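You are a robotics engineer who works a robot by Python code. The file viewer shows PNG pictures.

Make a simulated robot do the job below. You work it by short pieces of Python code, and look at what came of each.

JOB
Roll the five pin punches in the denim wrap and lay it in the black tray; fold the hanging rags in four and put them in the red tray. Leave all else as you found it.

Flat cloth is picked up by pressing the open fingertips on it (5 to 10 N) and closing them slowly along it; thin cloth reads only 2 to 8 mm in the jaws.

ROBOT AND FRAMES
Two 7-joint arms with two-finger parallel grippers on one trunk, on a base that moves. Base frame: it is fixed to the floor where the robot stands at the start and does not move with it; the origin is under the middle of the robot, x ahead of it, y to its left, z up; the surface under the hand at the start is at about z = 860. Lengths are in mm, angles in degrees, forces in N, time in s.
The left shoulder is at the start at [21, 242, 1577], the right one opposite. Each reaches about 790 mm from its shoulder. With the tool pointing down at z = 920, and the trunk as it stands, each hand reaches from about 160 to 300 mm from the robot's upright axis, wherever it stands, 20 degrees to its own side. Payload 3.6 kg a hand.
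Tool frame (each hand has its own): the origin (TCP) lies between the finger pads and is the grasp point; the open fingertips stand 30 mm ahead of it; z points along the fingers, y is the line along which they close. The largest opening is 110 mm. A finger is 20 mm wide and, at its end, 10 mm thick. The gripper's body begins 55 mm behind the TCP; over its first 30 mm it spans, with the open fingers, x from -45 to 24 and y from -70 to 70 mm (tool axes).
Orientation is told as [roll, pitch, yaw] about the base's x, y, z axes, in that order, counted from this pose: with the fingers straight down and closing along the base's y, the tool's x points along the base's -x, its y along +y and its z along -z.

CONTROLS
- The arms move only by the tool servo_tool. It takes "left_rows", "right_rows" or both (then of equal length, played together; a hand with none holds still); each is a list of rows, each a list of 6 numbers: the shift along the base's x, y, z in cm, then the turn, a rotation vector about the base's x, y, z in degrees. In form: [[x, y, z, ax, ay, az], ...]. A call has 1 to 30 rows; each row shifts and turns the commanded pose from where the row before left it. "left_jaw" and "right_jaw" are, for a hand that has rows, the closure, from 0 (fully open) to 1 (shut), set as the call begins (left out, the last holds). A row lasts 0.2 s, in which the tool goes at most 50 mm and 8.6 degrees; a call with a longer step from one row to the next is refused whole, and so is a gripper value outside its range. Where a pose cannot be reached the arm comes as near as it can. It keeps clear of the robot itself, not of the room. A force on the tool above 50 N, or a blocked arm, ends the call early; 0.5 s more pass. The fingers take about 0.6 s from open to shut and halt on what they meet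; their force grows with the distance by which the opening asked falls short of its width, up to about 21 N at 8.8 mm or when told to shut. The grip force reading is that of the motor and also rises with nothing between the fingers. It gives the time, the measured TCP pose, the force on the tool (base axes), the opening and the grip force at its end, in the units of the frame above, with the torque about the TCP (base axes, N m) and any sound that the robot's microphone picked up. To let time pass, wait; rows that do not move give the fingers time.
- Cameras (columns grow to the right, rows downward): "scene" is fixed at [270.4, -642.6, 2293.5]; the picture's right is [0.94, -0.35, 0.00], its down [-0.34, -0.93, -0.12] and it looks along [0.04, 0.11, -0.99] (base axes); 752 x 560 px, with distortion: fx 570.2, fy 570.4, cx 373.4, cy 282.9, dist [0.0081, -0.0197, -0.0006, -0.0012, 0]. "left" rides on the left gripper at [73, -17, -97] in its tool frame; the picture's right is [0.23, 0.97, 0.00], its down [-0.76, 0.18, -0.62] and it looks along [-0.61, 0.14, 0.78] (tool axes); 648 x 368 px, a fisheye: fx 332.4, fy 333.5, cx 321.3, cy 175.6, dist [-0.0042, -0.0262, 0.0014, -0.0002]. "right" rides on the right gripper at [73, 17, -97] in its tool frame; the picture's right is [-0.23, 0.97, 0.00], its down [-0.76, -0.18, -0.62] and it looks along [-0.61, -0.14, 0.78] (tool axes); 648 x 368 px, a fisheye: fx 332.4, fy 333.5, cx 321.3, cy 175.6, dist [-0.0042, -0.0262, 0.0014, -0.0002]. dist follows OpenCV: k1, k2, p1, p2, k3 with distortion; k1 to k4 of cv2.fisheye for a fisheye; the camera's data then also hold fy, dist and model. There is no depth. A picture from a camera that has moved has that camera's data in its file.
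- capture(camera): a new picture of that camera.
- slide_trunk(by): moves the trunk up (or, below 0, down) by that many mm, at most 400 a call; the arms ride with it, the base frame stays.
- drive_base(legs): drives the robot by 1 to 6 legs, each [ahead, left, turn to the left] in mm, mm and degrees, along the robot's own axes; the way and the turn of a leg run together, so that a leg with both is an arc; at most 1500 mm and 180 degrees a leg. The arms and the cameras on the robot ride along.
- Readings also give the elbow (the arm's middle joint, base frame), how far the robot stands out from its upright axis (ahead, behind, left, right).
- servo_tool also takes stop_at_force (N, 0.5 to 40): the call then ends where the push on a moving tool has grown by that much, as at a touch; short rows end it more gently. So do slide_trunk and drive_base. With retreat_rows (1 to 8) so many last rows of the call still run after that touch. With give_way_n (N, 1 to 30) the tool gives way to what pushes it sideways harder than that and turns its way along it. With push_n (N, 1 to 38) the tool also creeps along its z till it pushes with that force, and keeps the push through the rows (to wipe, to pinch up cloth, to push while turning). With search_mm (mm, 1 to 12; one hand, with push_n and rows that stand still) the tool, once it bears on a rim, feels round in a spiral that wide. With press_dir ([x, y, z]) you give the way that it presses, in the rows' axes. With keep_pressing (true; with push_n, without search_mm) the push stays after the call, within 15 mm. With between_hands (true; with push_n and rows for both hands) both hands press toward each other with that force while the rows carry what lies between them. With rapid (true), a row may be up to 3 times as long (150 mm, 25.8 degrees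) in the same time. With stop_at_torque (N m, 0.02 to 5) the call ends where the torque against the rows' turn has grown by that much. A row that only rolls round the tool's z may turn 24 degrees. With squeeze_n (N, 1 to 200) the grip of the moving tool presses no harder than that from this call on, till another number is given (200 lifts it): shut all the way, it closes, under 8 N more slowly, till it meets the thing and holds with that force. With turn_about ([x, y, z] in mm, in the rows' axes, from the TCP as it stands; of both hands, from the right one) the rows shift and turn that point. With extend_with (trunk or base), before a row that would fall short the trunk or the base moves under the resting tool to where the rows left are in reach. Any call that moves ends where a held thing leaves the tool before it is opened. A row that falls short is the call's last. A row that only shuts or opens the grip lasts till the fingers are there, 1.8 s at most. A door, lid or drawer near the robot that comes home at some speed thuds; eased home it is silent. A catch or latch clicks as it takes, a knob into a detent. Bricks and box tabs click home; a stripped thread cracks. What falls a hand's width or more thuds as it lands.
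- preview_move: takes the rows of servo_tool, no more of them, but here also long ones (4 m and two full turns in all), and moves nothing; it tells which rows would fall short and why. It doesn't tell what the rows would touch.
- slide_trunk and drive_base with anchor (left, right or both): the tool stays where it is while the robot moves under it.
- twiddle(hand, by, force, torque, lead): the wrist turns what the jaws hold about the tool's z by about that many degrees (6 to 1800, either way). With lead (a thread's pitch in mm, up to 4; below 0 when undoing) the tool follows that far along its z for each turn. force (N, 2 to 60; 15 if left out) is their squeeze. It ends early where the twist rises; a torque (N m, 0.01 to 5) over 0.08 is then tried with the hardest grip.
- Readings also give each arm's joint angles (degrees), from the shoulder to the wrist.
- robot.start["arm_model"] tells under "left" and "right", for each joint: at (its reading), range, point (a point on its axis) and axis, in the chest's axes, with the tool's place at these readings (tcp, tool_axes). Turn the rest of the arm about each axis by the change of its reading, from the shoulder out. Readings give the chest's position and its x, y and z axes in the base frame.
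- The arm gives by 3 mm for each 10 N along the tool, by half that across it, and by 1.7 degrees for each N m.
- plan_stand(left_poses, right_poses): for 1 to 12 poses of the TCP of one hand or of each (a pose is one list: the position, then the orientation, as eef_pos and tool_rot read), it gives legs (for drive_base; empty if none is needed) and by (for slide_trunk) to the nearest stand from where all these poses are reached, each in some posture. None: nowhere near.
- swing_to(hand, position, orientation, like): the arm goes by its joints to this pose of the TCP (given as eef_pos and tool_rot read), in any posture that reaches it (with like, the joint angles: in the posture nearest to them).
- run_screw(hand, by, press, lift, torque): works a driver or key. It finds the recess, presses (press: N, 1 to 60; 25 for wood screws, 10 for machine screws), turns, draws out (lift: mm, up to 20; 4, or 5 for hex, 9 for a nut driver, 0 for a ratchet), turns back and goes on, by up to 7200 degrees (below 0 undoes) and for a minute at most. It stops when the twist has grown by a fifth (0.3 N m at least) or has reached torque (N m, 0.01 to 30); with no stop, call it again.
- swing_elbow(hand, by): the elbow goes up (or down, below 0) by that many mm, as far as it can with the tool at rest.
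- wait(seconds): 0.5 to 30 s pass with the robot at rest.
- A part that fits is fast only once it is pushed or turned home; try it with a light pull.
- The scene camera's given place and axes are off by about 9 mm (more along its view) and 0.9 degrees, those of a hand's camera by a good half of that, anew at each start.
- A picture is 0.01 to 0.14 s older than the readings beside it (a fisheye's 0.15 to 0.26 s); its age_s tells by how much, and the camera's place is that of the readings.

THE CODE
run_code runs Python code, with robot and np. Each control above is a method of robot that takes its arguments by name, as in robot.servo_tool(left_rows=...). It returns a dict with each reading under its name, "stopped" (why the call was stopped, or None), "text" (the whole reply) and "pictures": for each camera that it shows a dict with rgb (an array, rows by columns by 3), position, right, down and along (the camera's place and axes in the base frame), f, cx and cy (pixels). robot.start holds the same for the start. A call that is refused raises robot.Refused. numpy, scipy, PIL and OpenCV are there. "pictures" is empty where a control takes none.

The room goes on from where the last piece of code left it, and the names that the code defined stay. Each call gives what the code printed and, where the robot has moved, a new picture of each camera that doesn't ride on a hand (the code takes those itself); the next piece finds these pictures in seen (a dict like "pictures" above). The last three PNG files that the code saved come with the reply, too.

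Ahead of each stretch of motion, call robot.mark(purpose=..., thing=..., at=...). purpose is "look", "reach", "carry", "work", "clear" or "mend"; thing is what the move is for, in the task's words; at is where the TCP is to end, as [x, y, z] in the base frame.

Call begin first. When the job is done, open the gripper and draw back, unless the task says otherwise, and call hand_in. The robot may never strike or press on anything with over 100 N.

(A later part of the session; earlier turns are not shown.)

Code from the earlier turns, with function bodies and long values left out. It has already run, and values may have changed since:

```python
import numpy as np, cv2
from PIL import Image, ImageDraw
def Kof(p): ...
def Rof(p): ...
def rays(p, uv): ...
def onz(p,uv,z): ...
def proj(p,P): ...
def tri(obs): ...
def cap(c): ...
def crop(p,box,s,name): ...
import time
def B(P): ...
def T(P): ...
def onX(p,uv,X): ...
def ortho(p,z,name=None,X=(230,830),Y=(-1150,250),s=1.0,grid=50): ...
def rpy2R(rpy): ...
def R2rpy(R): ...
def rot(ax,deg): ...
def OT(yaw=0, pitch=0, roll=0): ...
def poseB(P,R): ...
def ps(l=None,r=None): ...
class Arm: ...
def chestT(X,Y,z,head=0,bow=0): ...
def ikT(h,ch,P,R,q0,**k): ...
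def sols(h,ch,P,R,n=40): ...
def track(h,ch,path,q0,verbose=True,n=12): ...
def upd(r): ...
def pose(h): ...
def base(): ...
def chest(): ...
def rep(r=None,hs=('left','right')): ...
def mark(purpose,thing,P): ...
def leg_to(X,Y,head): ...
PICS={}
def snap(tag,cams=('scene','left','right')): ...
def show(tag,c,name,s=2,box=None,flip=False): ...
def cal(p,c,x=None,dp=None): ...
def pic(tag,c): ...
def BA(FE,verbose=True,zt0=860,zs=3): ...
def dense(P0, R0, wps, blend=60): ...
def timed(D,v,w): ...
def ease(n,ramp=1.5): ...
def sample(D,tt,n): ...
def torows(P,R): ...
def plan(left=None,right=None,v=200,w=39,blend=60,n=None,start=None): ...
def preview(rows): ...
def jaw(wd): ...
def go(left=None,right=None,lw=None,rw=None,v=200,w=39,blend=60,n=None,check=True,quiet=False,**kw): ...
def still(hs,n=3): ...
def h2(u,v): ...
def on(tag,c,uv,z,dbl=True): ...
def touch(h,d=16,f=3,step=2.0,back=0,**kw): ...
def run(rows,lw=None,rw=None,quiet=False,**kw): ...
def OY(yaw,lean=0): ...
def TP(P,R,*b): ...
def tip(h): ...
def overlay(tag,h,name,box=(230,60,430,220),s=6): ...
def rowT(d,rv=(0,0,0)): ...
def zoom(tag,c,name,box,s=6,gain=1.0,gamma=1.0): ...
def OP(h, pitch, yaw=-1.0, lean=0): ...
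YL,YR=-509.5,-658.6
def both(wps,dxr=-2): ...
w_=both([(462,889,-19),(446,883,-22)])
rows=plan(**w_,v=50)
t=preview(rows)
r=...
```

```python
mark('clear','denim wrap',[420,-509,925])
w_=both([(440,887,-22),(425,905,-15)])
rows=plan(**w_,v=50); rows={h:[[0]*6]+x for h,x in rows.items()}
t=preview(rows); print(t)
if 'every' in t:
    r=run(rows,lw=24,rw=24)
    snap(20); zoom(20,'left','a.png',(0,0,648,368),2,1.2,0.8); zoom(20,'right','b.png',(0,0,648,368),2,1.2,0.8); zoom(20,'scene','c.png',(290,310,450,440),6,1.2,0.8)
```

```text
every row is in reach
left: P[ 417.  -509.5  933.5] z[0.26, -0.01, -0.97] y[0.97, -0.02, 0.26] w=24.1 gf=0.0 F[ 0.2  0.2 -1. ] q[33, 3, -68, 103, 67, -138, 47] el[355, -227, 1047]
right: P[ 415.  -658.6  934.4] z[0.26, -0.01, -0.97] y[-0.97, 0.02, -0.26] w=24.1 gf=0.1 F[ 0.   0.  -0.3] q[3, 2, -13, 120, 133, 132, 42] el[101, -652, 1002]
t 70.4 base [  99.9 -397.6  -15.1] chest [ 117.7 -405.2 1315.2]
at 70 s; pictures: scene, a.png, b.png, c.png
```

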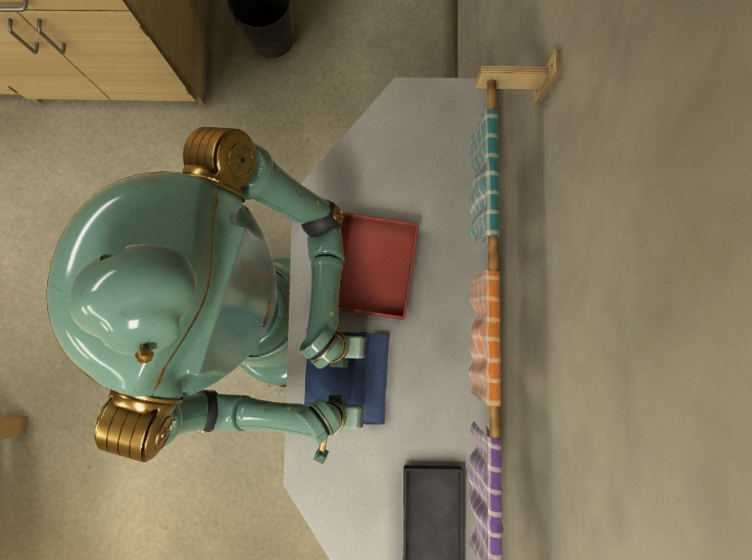

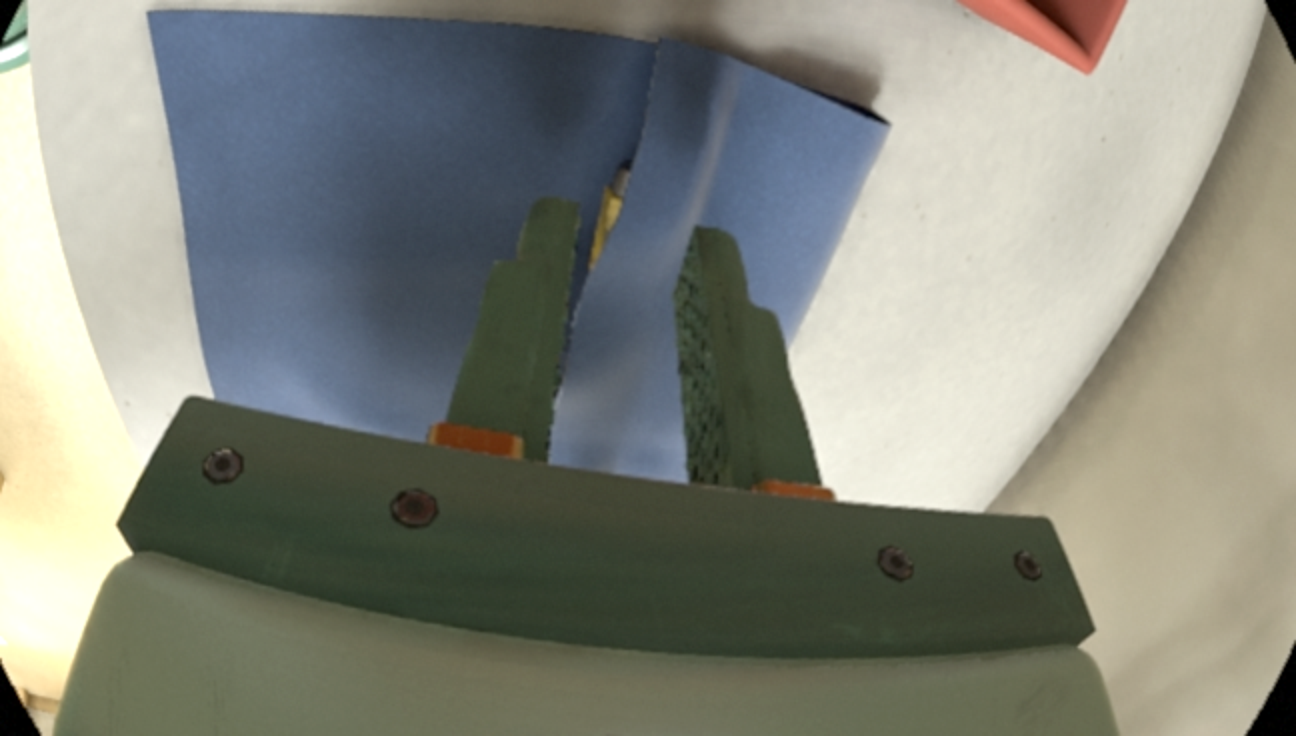

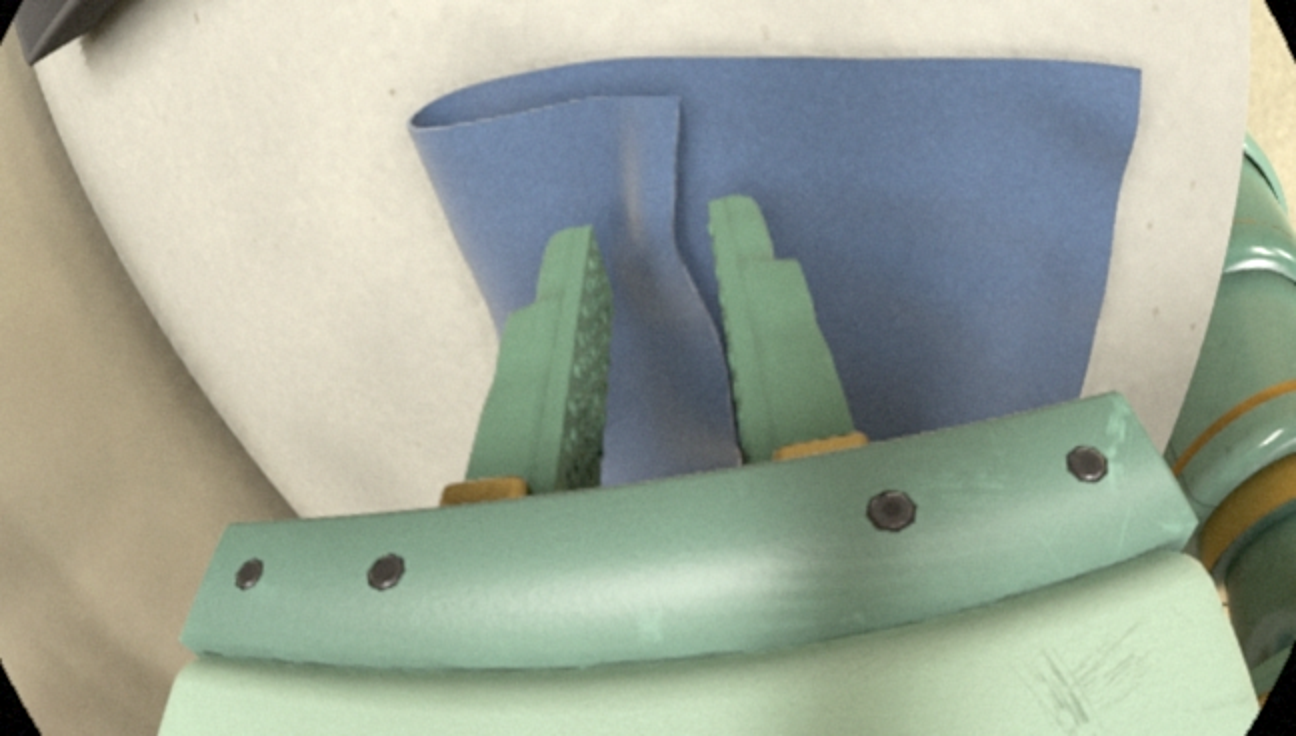

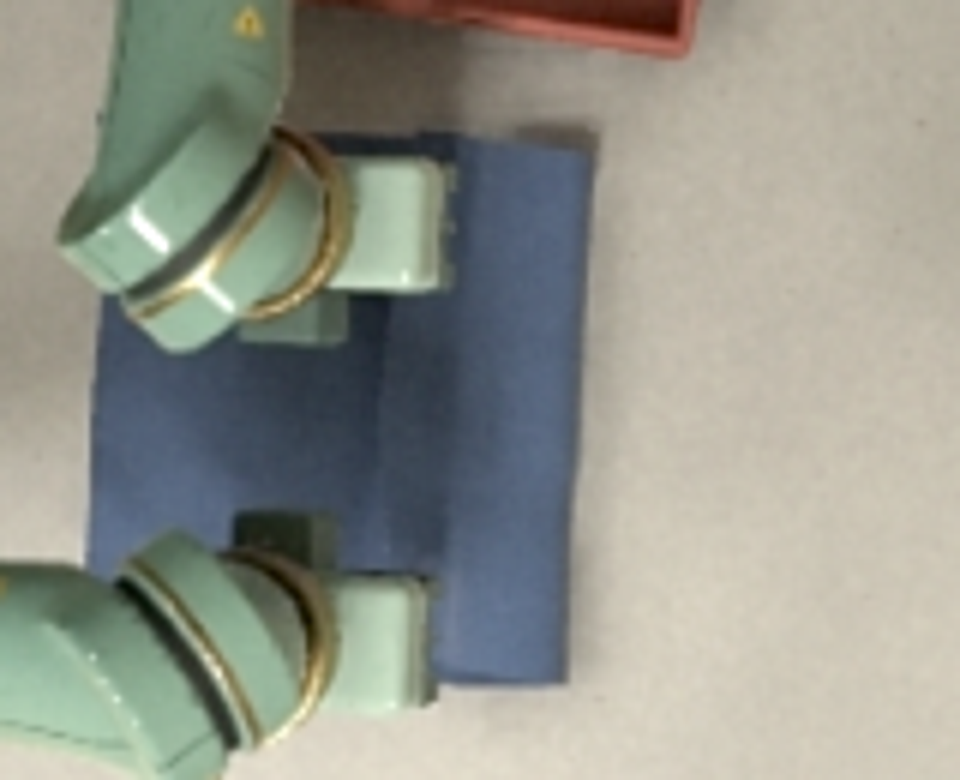

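```python
import shutil, os, importlib.util
print([ (c,shutil.which(c)) for c in ('gcc','cc','clang','tcc')], importlib.util.find_spec('numba'), importlib.util.find_spec('matplotlib'), os.cpu_count())
def onY(p,uv,Y):
    v=T(rays(p,uv)); o=T(p['position']); t=(Y-o[1])/v[:,1]; return o+v*t[:,None]
p=pic(20,'right')
print('base edge',on(20,'right',[(1141,69),(900,58),(700,57),(600,63),(520,78)],860))
pts=[(470,90),(430,105),(411,123),(430,128),(470,123),(540,109),(600,97),(640,97),(680,97)]
print(onY(p,[h2(*x) for x in pts],-694))
print('scene',T(onz(pic(20,'scene'),[(290+x/6-0.5,310+y/6-0.5) for x,y in [(417,132),(592,150),(582,400),(567,684),(380,400),(383,520),(385,300),(440,686)]],875)))
print('left corner',T(tri([(pic(20,'scene'),(290+417/6-0.5,310+132/6-0.5)),(pic(20,'left'),h2(659,39))])[0]),'left bight',T(tri([(pic(20,'scene'),(290+592/6-0.5,310+150/6-0.5)),(pic(20,'left'),h2(889,123))])[0]))
print('yellow',on(20,'left',[(618,178),(600,240)],866))
zoom(20,'right','a.png',(190,10,400,150),6,1.2,0.8)
```

```text
[('gcc', None), ('cc', None), ('clang', None), ('tcc', None)] None None 2
base edge [[ 298.6 -683.2  860. ]
 [ 365.5 -685.6  860. ]
 [ 415.7 -691.2  860. ]
 [ 442.5 -694.3  860. ]
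 [ 466.9 -694.9  860. ]]
[[ 487.3 -694.   855. ]
 [ 499.1 -694.   860.7]
 [ 495.8 -694.   876.6]
 [ 481.8 -694.   887.3]
 [ 466.3 -694.   891.9]
 [ 446.2 -694.   893.2]
 [ 431.4 -694.   892.9]
 [ 420.6 -694.   898.1]
 [ 411.1 -694.   902.4]]
scene [[ 435.4 -469.5  875. ]
 [ 507.7 -476.   875. ]
 [ 504.7 -577.9  875. ]
 [ 499.8 -691.8  875. ]
 [ 422.  -579.   875. ]
 [ 424.1 -627.3  875. ]
 [ 423.4 -538.4  875. ]
 [ 448.3 -693.3  875. ]]
left corner [ 434.2 -471.2  873.1] left bight [ 506.3 -479.5  878.2]
yellow [[ 432.6 -515.6  866. ]
 [ 431.  -536.2  866. ]]
at 70 s; pictures: a.png
```

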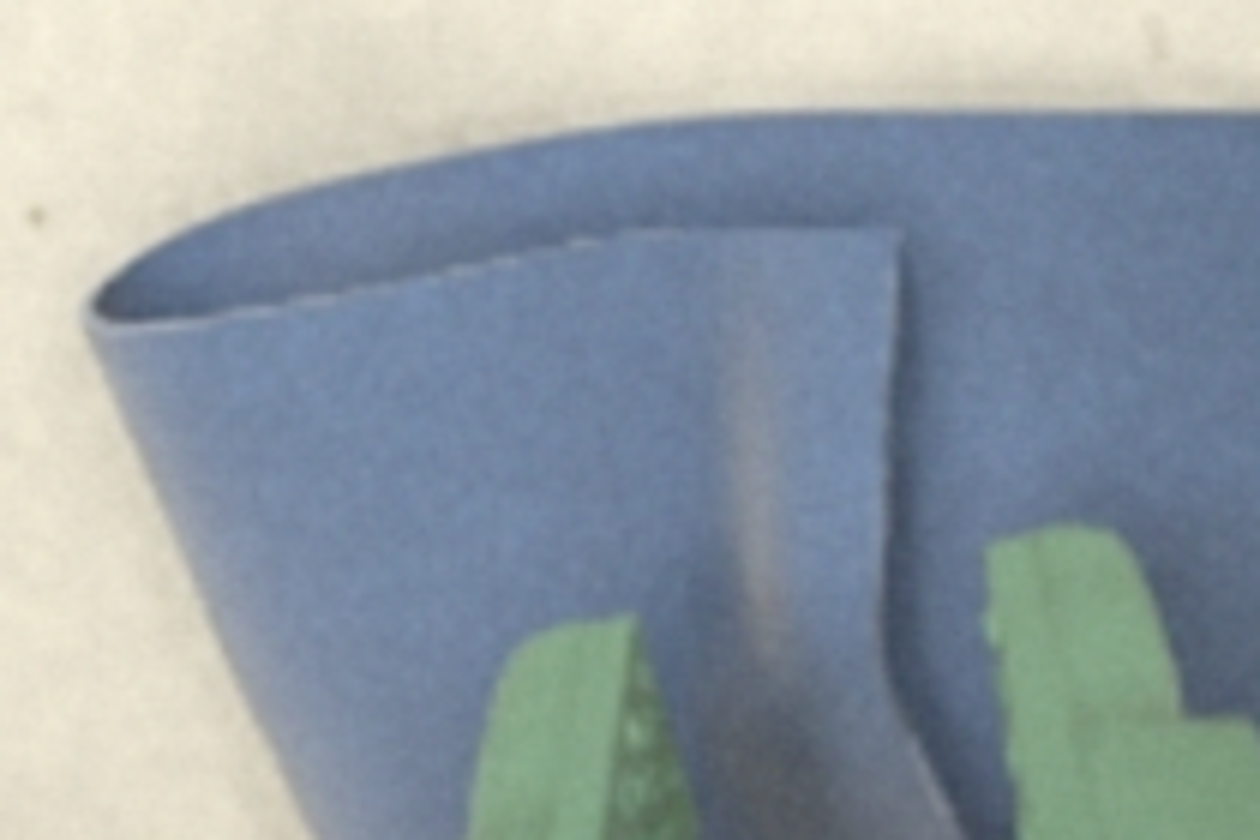

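```python
src=r'''
import numpy as np, copy
from PIL import Image, ImageDraw
class Sim:
    def __init__(s,Leg=20,mu=dict(),N=45,L=297,rods=(432,446,460,474,488),x0=300):
        s.mu=dict(cc=.5,cr=.5,ct=.6,rr=.3,fc=1.0,fr=1.0,rt=.5); s.mu.update(mu)
        s.N=N; s.h=L/(N-1); s.w=0.00085; s.EI=s.w*Leg**3; s.dt=2e-4; s.t=0
        s.x=np.c_[x0+np.arange(N)*s.h,np.full(N,.7)]; s.v=np.zeros((N,2)); s.m=6e-6
        s.nr=len(rods); s.rp=np.c_[np.array(rods,float),np.full(s.nr,7.4)]; s.rv=np.zeros((s.nr,2)); s.ra=np.zeros(s.nr); s.rw=np.zeros(s.nr)
        s.Rh=(6-.8)/np.cos(np.pi/6); s.hexa=np.arange(6)*np.pi/3
        s.hands=[dict(p=np.array([400.,300]),a=0.,w=40.,off=np.zeros(2),dw=0.,F=np.zeros(2),G=0.),dict(p=np.array([100.,300]),a=0.,w=0.,off=np.zeros(2),dw=0.,F=np.zeros(2),G=0.)]
        n1=N+6*s.nr; s.n1=n1; s.NP=n1+16+2
        seg=[(i,i+1) for i in range(N-1)]+[(N+6*k+i,N+6*k+(i+1)%6) for k in range(s.nr) for i in range(6)]+[(n1+4*k+i,n1+4*k+(i+1)%4) for k in range(4) for i in range(4)]+[(n1+16,n1+17)]
        s.seg=np.array(seg); s.body=np.r_[np.zeros(N),1+np.repeat(np.arange(s.nr),6),10+np.repeat(np.arange(4),4),20,20].astype(int)
        s.rad=np.r_[np.full(N,.7),np.full(6*s.nr,.8),np.full(16,1.5),2,2]
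        ty=lambda b:'c' if b==0 else 'r' if b<10 else 'f' if b<20 else 't'
        s.MU=np.zeros((s.NP,len(seg))); s.OK=np.zeros((s.NP,len(seg)),bool)
        for i in range(s.NP-2):
            for j,(a,b) in enumerate(seg):
                A,Bb=ty(s.body[i]),ty(s.body[a])
                if A=='c' and Bb=='c': ok=min(abs(i-a),abs(i-b))>=2
                else: ok=s.body[i]!=s.body[a] and not (A=='f' and Bb=='f')
                s.OK[i,j]=ok; s.MU[i,j]=s.mu.get(A+Bb,s.mu.get(Bb+A,.8))
        s.S=np.zeros(s.MU.shape); s.Pf=s.fpts(); s.pins={}; s.frames=[]; s.cnt=0
    def fpts(s):
        out=[]
        for H in s.hands:
            a=np.radians(H['a']); z=np.array([np.sin(a),-np.cos(a)]); y=np.array([np.cos(a),np.sin(a)]); c=H['p']+H['off']; w=(H['w']+H['dw'])/2
            for sg in(-1,1): out.append(c+np.outer(sg*np.array([w+1.5,w+8.5,w+12,w+1.5]),y)-np.outer([1.5,1.5,80,80],z))
        return np.concatenate(out)
    def step(s):
        N=s.N; dt=s.dt
        an=s.ra[:,None]+s.hexa; r=np.stack([np.cos(an),np.sin(an)],2)*s.Rh
        Pf=s.fpts(); P=np.concatenate([s.x,(s.rp[:,None]+r).reshape(-1,2),Pf,[[-2000,-2],[3000,-2]]])
        V=np.concatenate([s.v,(s.rv[:,None]+s.rw[:,None,None]*np.stack([-r[...,1],r[...,0]],2)).reshape(-1,2),(Pf-s.Pf)/dt,np.zeros((2,2))]); s.Pf=Pf
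        P=P[:,0]+1j*P[:,1]; V=V[:,0]+1j*V[:,1]
        if s.cnt%20==0:
            a=P[s.seg[:,0]]; e=P[s.seg[:,1]]-a; d=P[:,None]-a; u=np.clip((d*e.conj()).real/abs(e)**2,0,1)
            near=(abs(d-u*e)<s.rad[:,None]+s.rad[s.seg[:,0]]+1.5)&s.OK; s.S[~near]=0
            s.I,s.J=np.nonzero(near); s.A=s.seg[s.J,0]; s.B=s.seg[s.J,1]; s.rr=s.rad[s.I]+s.rad[s.A]; s.mm=s.MU[s.I,s.J]; s.idx=np.r_[s.I,s.A,s.B]
        s.cnt+=1
        I,A,B=s.I,s.A,s.B; a=P[A]; e=P[B]-a; d=P[I]-a; u=np.clip((d*e.conj()).real/(e*e.conj()).real,0,1); d=d-u*e; ds=abs(d)+1e-9; n=d/ds
        pen=s.rr-ds; vr=(V[I]-V[A]*(1-u)-V[B]*u)*n.conj()
        fn=np.maximum(0,pen*(6+12*pen)-0.003*vr.real)*(pen>0); lim=s.mm*fn
        S=np.clip(s.S[I,s.J]+vr.imag*dt*5,-lim,lim); s.S[I,s.J]=S; ft=-np.clip(S+0.002*vr.imag,-lim,lim)
        f=(fn+1j*ft)*n; ff=np.concatenate([f,-f*(1-u),-f*u])
        F=np.bincount(s.idx,ff.real,s.NP)+1j*np.bincount(s.idx,ff.imag,s.NP)
        x=P[:N]; e=x[1:]-x[:-1]; l=abs(e); t=e/l; fs=(15*(l-s.h)+0.003*((V[1:N]-V[:N-1])*t.conj()).real)*t
        th=np.angle(t[1:]*t[:-1].conj()); M=np.zeros(N); M[1:-1]=s.EI/s.h*th; fs=fs+(M[1:]-M[:-1])*1j*t/l
        Fc=F[:N].copy(); Fc[:-1]+=fs; Fc[1:]-=fs; Fc-=1j*s.w*s.h+V[:N]*s.m*12
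        for i,p in s.pins.items(): Fc[i]+=3*(p[0]+1j*p[1]-x[i])-0.003*V[i]
        s.v+=np.stack([Fc.real,Fc.imag],1)*(dt/s.m); s.x+=s.v*dt
        Fr=F[N:s.n1].reshape(-1,6); rc=r[...,0]+1j*r[...,1]; Ft=Fr.sum(1)-1j; tq=(rc.conj()*Fr).imag.sum(1)
        s.rv+=(np.stack([Ft.real,Ft.imag],1)/1e-4-5*s.rv)*dt; s.rw+=(tq/2.5e-3-10*s.rw)*dt; s.rp+=s.rv*dt; s.ra+=s.rw*dt
        Ff=F[s.n1:s.n1+16].reshape(4,4).sum(1)
        for k,H in enumerate(s.hands):
            f=Ff[2*k]+Ff[2*k+1]; H['F']=H['F']+(np.array([f.real,f.imag])-H['F'])*dt/0.05
            H['off']=H['off']+(np.array([f.real/6.6,f.imag/3.3])-H['off'])*dt/0.05
            g=((Ff[2*k+1]-Ff[2*k])*np.exp(-1j*np.radians(H['a']))).real/2; H['G']+=(g-H['G'])*dt/0.05; H['dw']+=(g/2.4-H['dw'])*dt/0.05
        s.t+=dt
    def move(s,T,h0=None,h1=None,pin=None,push=None):
        # h: (x,z,angle,width) targets; push: force for hand 0 (then z is servoed)
        n=int(T/s.dt); tg=[h0,h1]; st=[np.r_[H['p'],H['a'],H['w']] for H in s.hands]; p0={i:np.array(s.pins.get(i,s.x[i]),float) for i in (pin or {})}; zz=st[0][1]
        for k in range(n):
            u=(k+1)/n
            for j in(0,1):
                if tg[j] is not None:
                    q=st[j]+(np.array(tg[j],float)-st[j])*u; H=s.hands[j]; H['p']=q[:2].copy(); H['a']=q[2]; H['w']=q[3]
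            if push is not None: zz+=np.clip((s.hands[0]['F'][1]-push)*6,-30,30)*s.dt; s.hands[0]['p'][1]=zz
            for i in p0: s.pins[i]=p0[i]+(np.array(pin[i])-p0[i])*u
            s.step()
    def put(s,j,q):
        H=s.hands[j]; H['p']=np.array(q[:2],float); H['a']=q[2]; H['w']=q[3]; H['off']=np.zeros(2); H['dw']=0.; s.Pf=s.fpts(); s.cnt=0
    def turns(s):
        e=np.diff(s.x[:,0]+1j*s.x[:,1]); return np.angle(e[1:]/e[:-1]).sum()/2/np.pi
    def draw(s,lab='',W=330,Hh=130,sc=1.9,cx=None):
        im=Image.new('RGB',(W*2,Hh*2),'white'); d=ImageDraw.Draw(im); cx=s.rp[:,0].mean() if cx is None else cx; z0=max(0,s.rp[:,1].mean()-35)
        tr=lambda p:((p[0]-cx)*sc*2+W,Hh*2-12-(p[1]-z0)*sc*2)
        d.line([tr((-1e3,0)),tr((2e3,0))],fill='gray')
        for k in range(4): d.polygon([tr(p) for p in s.Pf[4*k:4*k+4]],fill='lightgreen',outline='green')
        for p,a in zip(s.rp,s.ra): d.polygon([tr(p+6.9*np.array([np.cos(a+b),np.sin(a+b)])) for b in s.hexa],fill='orange',outline='black')
        d.line([tr(p) for p in s.x],fill='blue',width=3); u,v=tr(s.x[-1]); d.ellipse([u-4,v-4,u+4,v+4],fill='red'); d.rectangle([0,0,W*2-1,Hh*2-1],outline='black')
        im=im.resize((W,Hh),Image.LANCZOS); ImageDraw.Draw(im).text((3,2),f"{lab} x{cx:.0f} T{s.turns():.2f} F{s.hands[0]['F'][0]:.1f},{s.hands[0]['F'][1]:.1f} G{s.hands[0]['G']:.1f}",fill='black'); s.frames.append(im)
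def sheet(fr,name,nc=4):
    W,H=fr[0].size; im=Image.new('RGB',(W*nc,H*((len(fr)+nc-1)//nc)),'white')
    for i,f in enumerate(fr): im.paste(f,(W*(i%nc),H*(i//nc)))
    im.save(name)
def start(**k):
    s=Sim(**k); L=np.arange(s.N)*s.h; R=11; a=np.clip((L-195)/R,0,np.pi)
    s.x=np.c_[300+np.minimum(L,195)+R*np.sin(a)-np.maximum(0,L-195-np.pi*R),.7+R*(1-np.cos(a))]
    s.move(0.5); return s
'''
open('toy.py','w').write(src)
import importlib, sys
sys.path.insert(0,os.getcwd())
import toy; importlib.reload(toy)
t0=time.time(); fr=[]
for Leg in (14,17,20,23):
    s=toy.start(Leg=Leg); s.draw(f'L{Leg}'); fr+=s.frames
print(time.time()-t0); toy.sheet(fr,'a.png')
```

```text
1.8187146186828613
at 70 s; pictures: a.png
```

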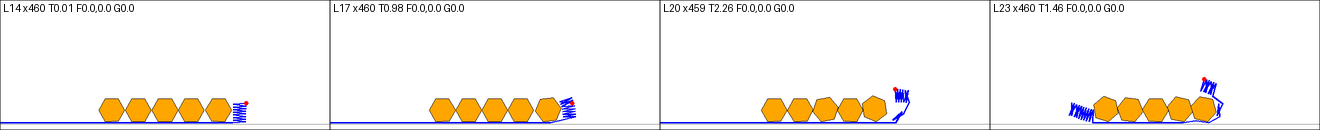

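```python
src=src.replace("fs=fs+(M[1:]-M[:-1])*1j*t/l","fs=fs-(M[1:]-M[:-1])*1j*t/l")
open('toy.py','w').write(src); importlib.reload(toy)
t0=time.time(); fr=[]
for Leg in (14,17,20,23):
    s=toy.start(Leg=Leg); s.move(0.7); s.draw(f'L{Leg}'); fr+=s.frames
# palm only
for Leg,mu in ((18,{}),(18,dict(cc=.9,cr=.8,ct=.8,rr=.5))):
    s=toy.start(Leg=Leg,mu=mu); s.put(0,(484,40,0,0)); s.move(.5,(484,13,0,0)); 
    for k in range(4):
        s.move(.5,(484-22*(k+1),13,0,0),push=3); s.draw('palm')
    fr+=s.frames
# squeeze
for Leg,mu in ((18,{}),(18,dict(cc=.9,cr=.8,ct=.8,rr=.5))):
    s=toy.start(Leg=Leg,mu=mu); s.put(0,(484,40,0,0)); s.move(.5,(484,13,0,0)); s.move(.5,(462,13,0,0),push=3); s.move(.3,(462,45,0,0))
    c=s.rp[:,0].mean(); s.put(0,(c,45,0,84)); s.move(.7,(c,3,0,84)); s.draw('down')
    for w in (66,56,44):
        s.move(.5,(c,3,0,w)); s.draw('squeeze')
    fr+=s.frames
print(time.time()-t0); toy.sheet(fr,'a.png')
```

```text
Traceback (most recent call last):
  File "code33", line 3, in <module>
    open('toy.py','w').write(src); importlib.reload(toy)
                                   ~~~~~~~~~~~~~~~~^^^^^
ImportError: module toy not in sys.modules
at 70 s; pictures: none, as the robot has not moved
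```

```python
exec(src,globals())
t0=time.time(); fr=[]
for Leg in (14,17,20,23):
    s=start(Leg=Leg); s.move(0.7); s.draw(f'L{Leg}'); fr+=s.frames
for Leg,mu in ((18,{}),(18,dict(cc=.9,cr=.8,ct=.8,rr=.5))):
    s=start(Leg=Leg,mu=mu); s.put(0,(484,40,0,0)); s.move(.5,(484,13,0,0)); 
    for k in range(4):
        s.move(.5,(484-22*(k+1),13,0,0),push=3); s.draw('palm')
    fr+=s.frames
for Leg,mu in ((18,{}),(18,dict(cc=.9,cr=.8,ct=.8,rr=.5))):
    s=start(Leg=Leg,mu=mu); s.put(0,(484,40,0,0)); s.move(.5,(484,13,0,0)); s.move(.5,(462,13,0,0),push=3); s.move(.3,(462,45,0,0))
    c=s.rp[:,0].mean(); s.put(0,(c,45,0,84)); s.move(.7,(c,3,0,84)); s.draw('down')
    for w in (66,56,44):
        s.move(.5,(c,3,0,w)); s.draw('squeeze')
    fr+=s.frames
print(time.time()-t0); sheet(fr,'a.png')
```

```text
16.241700172424316
at 70 s; pictures: a.png
```

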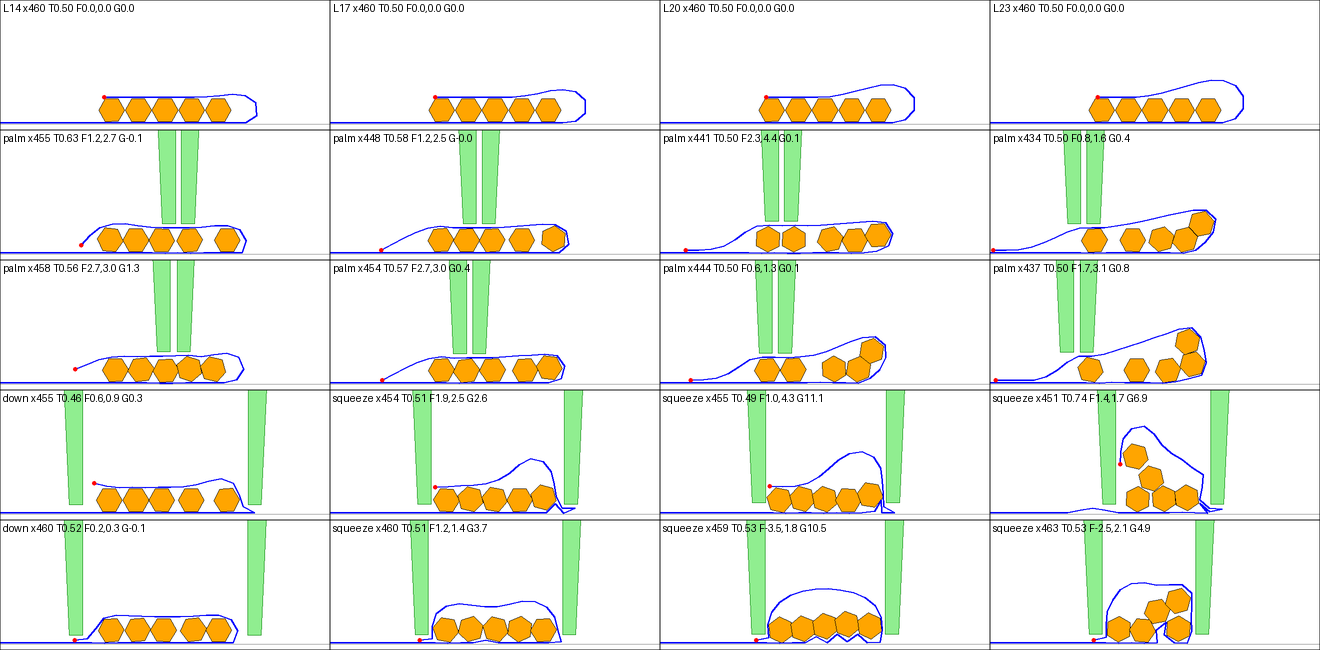

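```python
MUS=[dict(cc=.3,cr=.3,ct=.5,rr=.2),dict(),dict(cc=.9,cr=.8,ct=.8,rr=.5)]
def kfold(s,path,node=5,T=.45,draw=True):
    for i,p in enumerate(path):
        s.move(T,pin={node:p})
        if draw and i>=1: s.draw(f'{p}')
t0=time.time(); fr=[]
for path in ([(350,50),(410,88),(480,70),(520,35),(550,15)],[(350,50),(410,88),(450,105),(490,115),(540,90)]):
  for mu in MUS:
    s=start(Leg=20,mu=mu); kfold(s,path); fr+=s.frames
print(time.time()-t0); sheet(fr,'a.png')
```

```text
14.084443092346191
at 70 s; pictures: a.png
```

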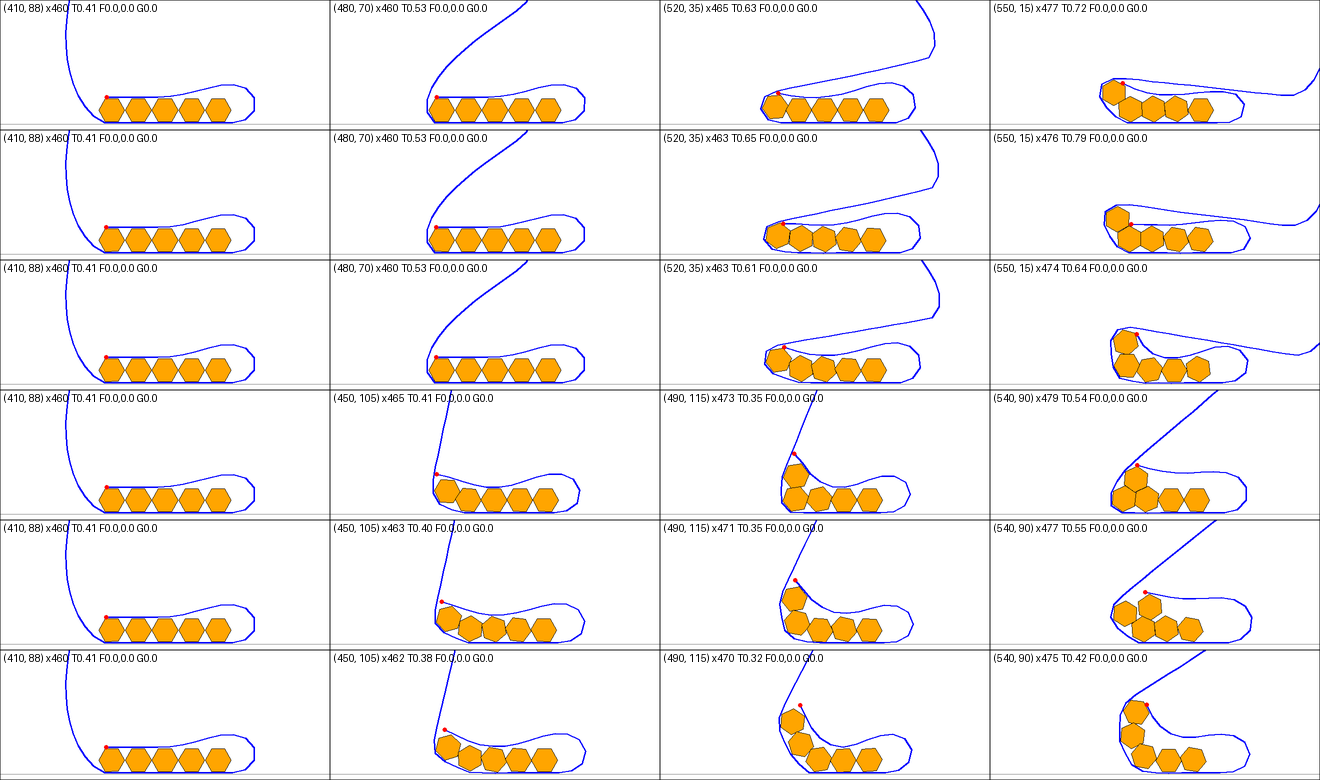

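```python
t0=time.time(); fr=[]; KEEP={}
for pi,path in enumerate(([(350,50),(410,88),(460,108),(520,110),(560,90),(595,50),(605,8)],[(350,50),(410,88),(480,70),(530,40),(570,25),(595,15),(615,8)])):
  for mi,mu in enumerate(MUS):
    s=start(Leg=20,mu=mu); kfold(s,path[:4],draw=False)
    for p in path[4:]: s.move(.45,pin={5:p}); s.draw(f'{p}')
    KEEP[pi,mi]=copy.deepcopy(s); s.pins={}; s.move(.6); s.draw('released'); fr+=s.frames
print(time.time()-t0); sheet(fr,'a.png')
```

```text
21.48378872871399
at 70 s; pictures: a.png
```

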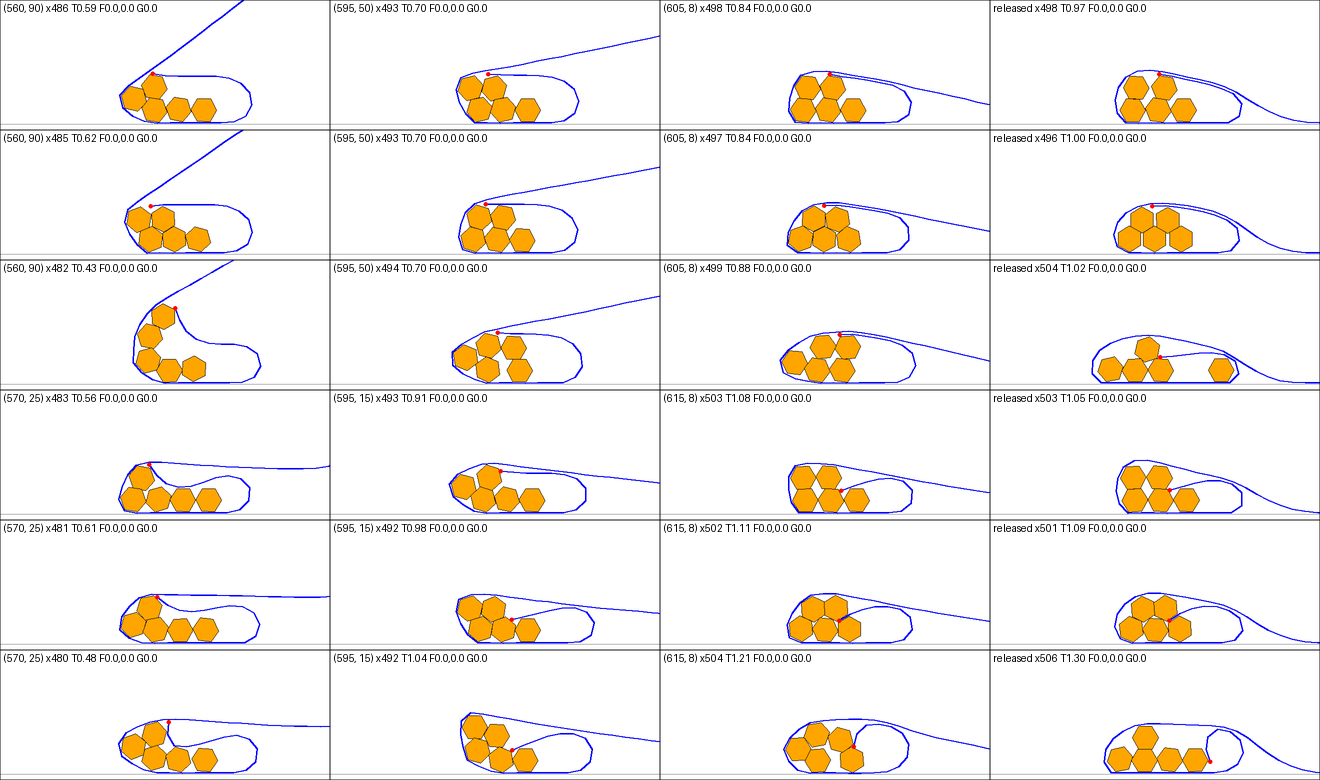

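```python
def top(s,x,hw=11):
    m=abs(s.rp[:,0]-x)<hw+5
    return s.rp[m,1].max()+7 if m.any() else 14
def stroke(s,x0,x1,f=3,v=60,draws=2,lab='palm'):
    z=max(45,s.x[:,1].max()+5); s.put(0,(x0,z,0,0)); zt=top(s,x0)+4; s.move(.4,(x0,zt,0,0)); s.move(.25,(x0,zt,0,0),push=f)
    for k in range(draws):
        s.move(abs(x1-x0)/draws/v,(x0+(x1-x0)*(k+1)/draws,0,0,0),push=f); s.draw(lab)
    s.move(.4,(x1,60,0,0)); s.put(0,(x1,300,0,0)); s.move(.3); s.draw('up')
t0=time.time(); fr=[]; K2={}
for mi,mu in enumerate(MUS):
    s=start(Leg=20,mu=mu); kfold(s,[(350,50),(410,88),(480,70),(520,35),(535,22)],draw=False); s.pins={}; s.move(.5); s.draw('released')
    x=s.rp[:,0].max()-5; stroke(s,x,x-75); x=s.rp[:,0].max()-5; stroke(s,x,x-75,draws=3); K2[mi]=copy.deepcopy(s); fr+=s.frames
print(time.time()-t0); sheet(fr,'a.png')
```

```text
21.62189507484436
at 70 s; pictures: a.png
```

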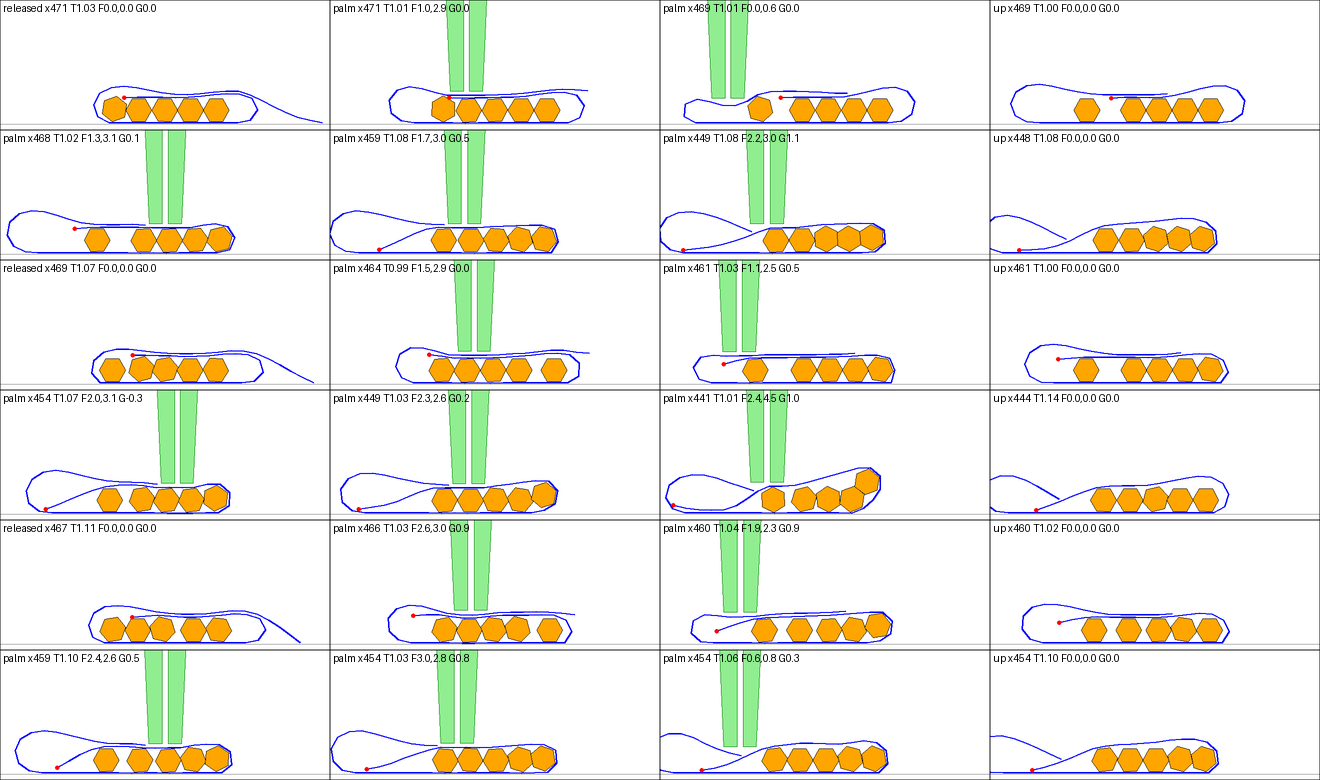

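```python
def grip(s,c,w0,wmin,G=8,a=0,z=3.5,T=1.0):
    n=25
    for k in range(n):
        w=w0+(wmin-w0)*(k+1)/n; s.move(T/n,(c(w),z,a,w))
        if s.hands[0]['G']>G: break
    return w
t0=time.time(); fr=[]; K3={}
for key in [(0,0),(0,1),(0,2),(1,0),(1,1),(1,2)]:
    s=copy.deepcopy(KEEP[key]); xf=s.rp[:,0].min()-7-1.4; xb=s.x[s.N-16:,0].max()+4
    w0=xb-xf+4; c=lambda w: xf-2+w/2
    s.put(0,(c(w0),50,0,w0)); p=s.pins[5].copy(); s.move(.6,(c(w0),4,0,w0),pin={5:p+[-5,0]}); s.draw('down')
    w=grip(s,c,w0,30,z=4); s.draw(f'grip {w:.0f}')
    s.pins={}; s.move(1.0,(c(w),150,0,w)); s.move(.5,(c(w)-60,160,0,w)); s.draw('air'); s.move(1.2,(c(w)+40,30,0,w)); s.move(.4,(c(w)+55,5.5,0,w)); 
    s.move(.3,(c(w)+55,5.5,0,w+25)); s.move(.4,(c(w)+55,60,0,w+25)); s.move(.3); s.draw('set'); K3[key]=copy.deepcopy(s); fr+=s.frames[-4:]
print(time.time()-t0); sheet(fr,'a.png')
```

```text
29.94089102745056
at 70 s; pictures: a.png
```

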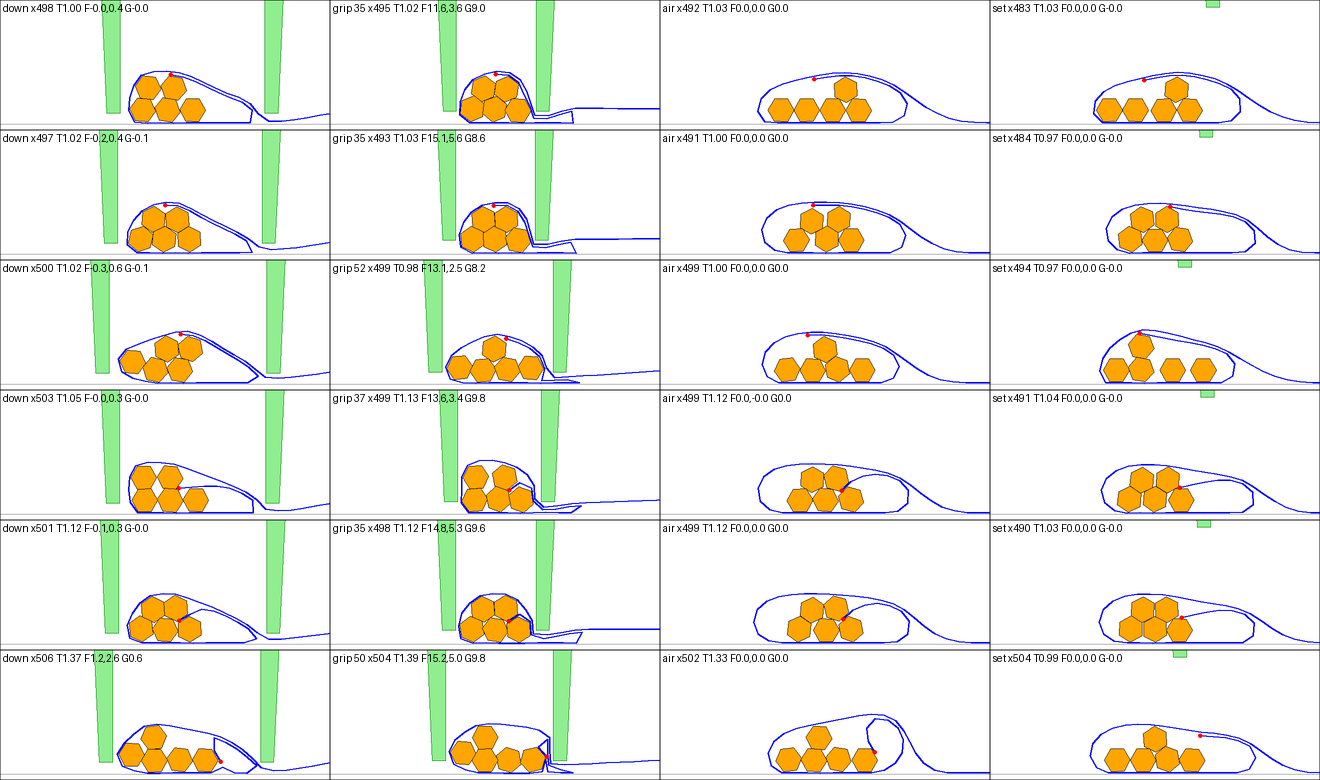

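```python
def closeF(s,c,z,a,w0,Gmax=18,rate=40,wmin=10):
    w=w0
    while w>wmin:
        w-=1; s.move(1/rate,(c,z,a,w))
        if s.hands[0]['G']>Gmax: break
    return w
def carry(s,c,z,a0,w,a1=0,zs=5.5,G=18,dx=0):
    # keep the squeeze while lifting
    P=[(0.3,c,z+12,a0),(0.7,c,120,(a0+a1)/2),(.4,c-50,125,a1),(.9,c+25+dx,35,a1),(.4,c+42+dx,zs,a1)]
    cur=np.array([c,z,a0],float)
    for i,(T_,x,zz,a) in enumerate(P):
        n=int(T_/.025)
        for k in range(n):
            q=cur+(np.array([x,zz,a])-cur)*(k+1)/n; w+=np.clip((s.hands[0]['G']-G)*.1,-1,.3); s.move(.025,(q[0],q[1],q[2],w))
            if i==4 and s.hands[0]['F'][1]>2: break
        cur=q
        if i==2: s.draw('air')
    s.draw('down'); return cur,w
t0=time.time(); fr=[]; K3={}
for pi,path in enumerate(([(350,50),(410,88),(480,70),(515,35),(525,22)],[(350,50),(410,88),(460,108),(520,110),(560,90),(590,50),(598,10)])):
  for mi,mu in enumerate(MUS):
    s=start(Leg=20,mu=mu); kfold(s,path,draw=False,T=.35); s.pins={}; s.move(.4)
    xf=s.rp[:,0].min()-14; xb=s.x[s.N-16:,0].max()+8; c=(xf+xb)/2; w0=xb-xf
    s.put(0,(c,45,0,w0)); s.move(.5,(c,3,0,w0)); w=closeF(s,c,3,0,w0); s.draw(f'grip {w:.0f}')
    q,w=carry(s,c,3,0,w)
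    s.move(.4,(q[0],q[1],0,w+45)); s.move(.3,(q[0],60,0,w+45)); s.move(.2); s.draw('set'); K3[pi,mi]=copy.deepcopy(s); fr+=s.frames[-4:]
print(time.time()-t0); sheet(fr,'a.png')
```

```text
43.92906141281128
at 70 s; pictures: a.png
```

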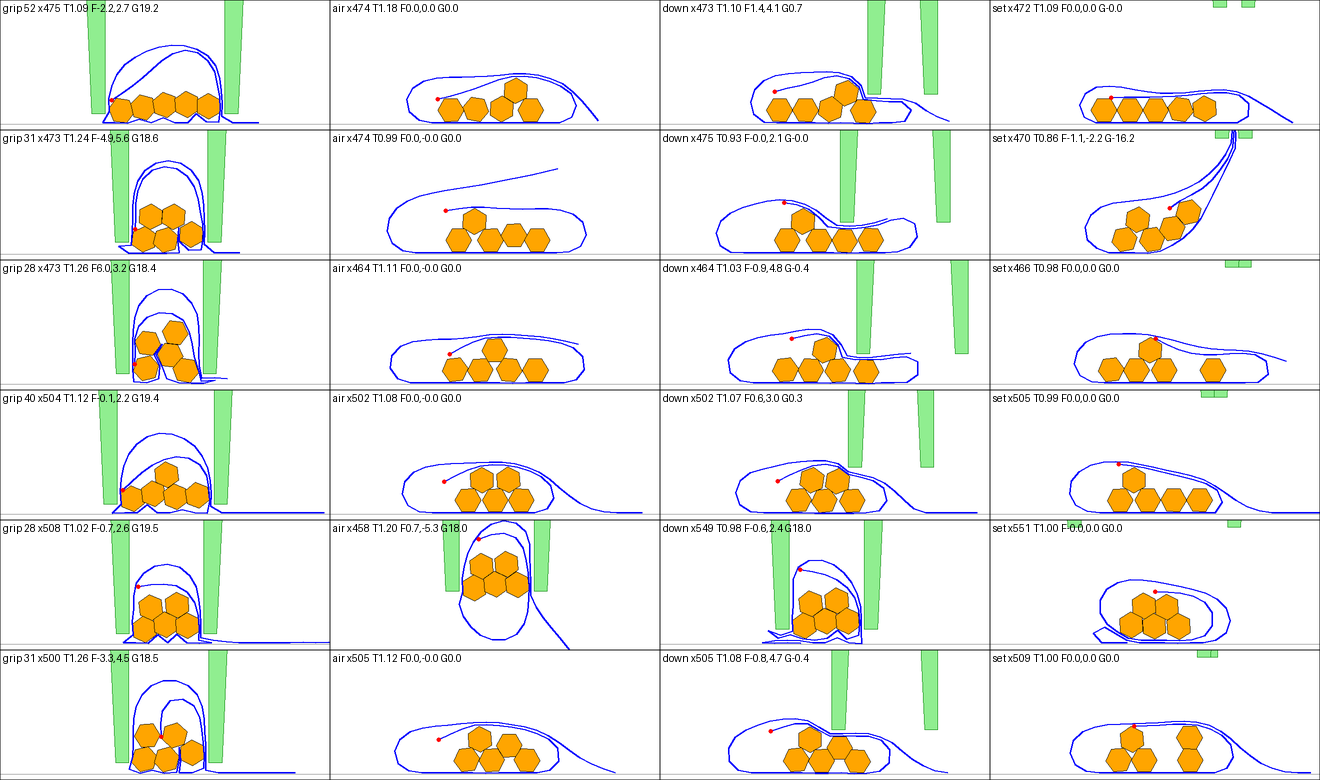

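```python
MUS=[dict(cc=.3,cr=.25,ct=.4,rr=.12),dict(cc=.6,cr=.3,ct=.5,rr=.2),dict(cc=.6,cr=.5,ct=.6,rr=.3)]
def build(path,**k):
    s=Sim(**k); P=np.array(path); d=np.r_[0,np.cumsum(np.linalg.norm(np.diff(P,axis=0),axis=1))]; L=np.arange(s.N)*s.h
    s.x=np.c_[np.interp(L,d,P[:,0]),np.interp(L,d,P[:,1])]; return s
def arc(cx,cz,r,a0,a1): return [(cx+r*np.cos(a),cz+r*np.sin(a)) for a in np.radians(np.linspace(a0,a1,12))]
def S1(mu,base=105,Leg=20):
    xs=np.array([432,446,460,474,488.]); 
    path=[(432-base,.7)]+arc(488,10.4,9.7,-90,90)+arc(432,11.1,9,90,270)+[(490,2.1)]
    s=build(path,Leg=Leg,mu=mu,rods=xs); s.rp[:,1]=9.0; s.move(.4); return s
t0=time.time(); fr=[]; K4={}
for mi,mu in enumerate(MUS):
    s=S1(mu,base=88); s.draw('closed'); s.pins={0:s.x[0].copy()}
    s.put(0,(405,3.5,0,0)); s.move(.7,(435,3.5,0,0)); s.draw('sushi'); s.move(.6,(462,3.5,0,0)); s.draw('sushi'); s.move(.3,(450,5,0,0)); s.move(.3,(440,60,0,0)); s.pins={}; s.move(.3); s.draw('free')
    K4[mi]=copy.deepcopy(s)
    for k in range(2):
        x=s.rp[:,0].mean()+10; stroke(s,x,x-60,draws=1)
    fr+=s.frames
print(time.time()-t0); sheet(fr,'a.png')
```

```text
20.698697805404663
at 70 s; pictures: a.png
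```

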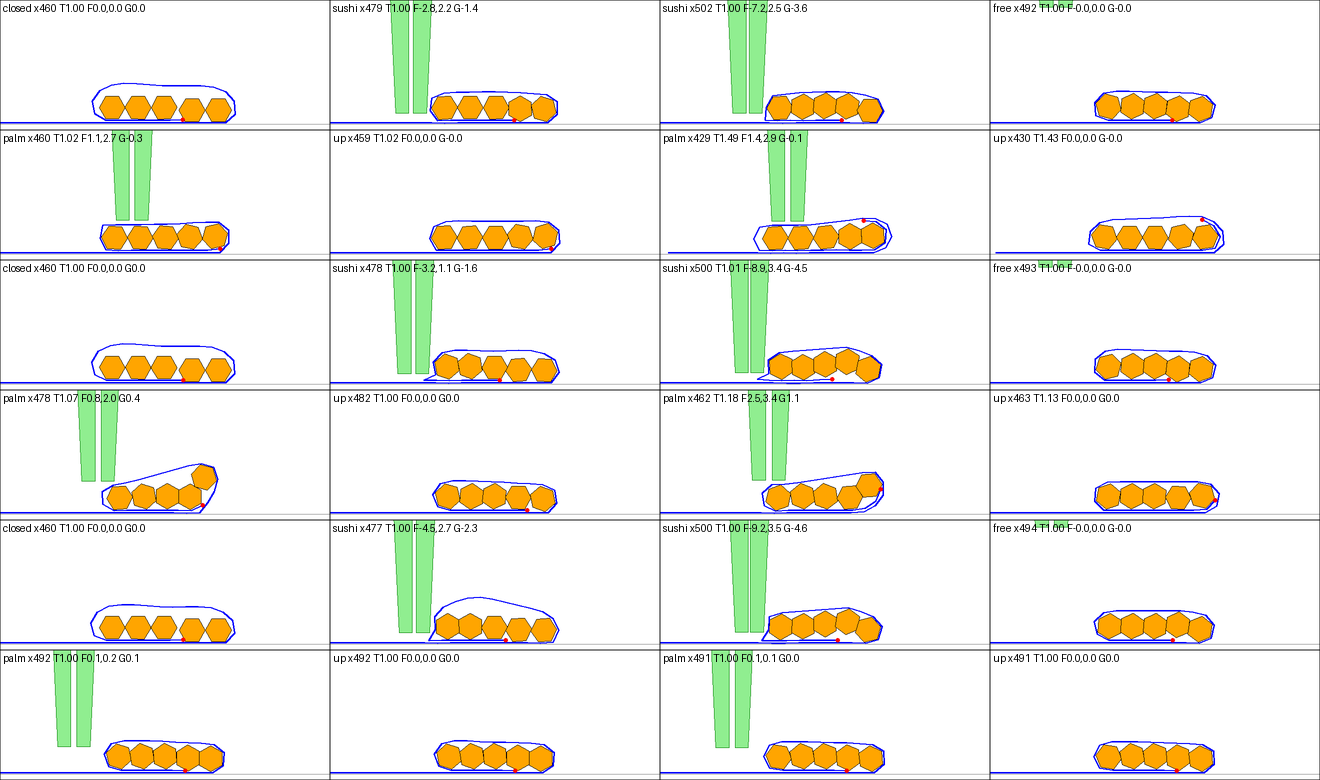

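```python
def setm(s,tz=None):
    pass
t0=time.time(); fr=[]; K5={}
for mi,mu in enumerate(MUS):
    s=start(Leg=20,mu=mu); s.put(0,(467,40,0,0)); s.move(.4,(467,17,0,0)); s.move(.3,(467,15,0,0),push=2.5)
    s.move(.5,(492,0,0,0),push=2.5); s.draw('back'); s.move(.4,(512,0,0,0),push=2.5); s.draw('back'); s.move(.2,(512,0,0,0),push=5)
    for p in [(350,50),(410,88),(440,110)]: s.move(.35,pin={5:p})
    for p in [(462,128),(490,140),(530,135)]: s.move(.4,pin={5:p}); s.draw(str(p))
    s.put(0,(600,300,0,0)); s.move(.3); s.draw('A gone')
    for p in [(575,100),(605,55),(615,10)]: s.move(.4,pin={5:p})
    s.draw('over'); s.pins={}; s.move(.5); s.draw('free'); K5[mi]=copy.deepcopy(s); fr+=s.frames
print(time.time()-t0); sheet(fr,'a.png')
```

```text
18.81197452545166
at 70 s; pictures: a.png
```

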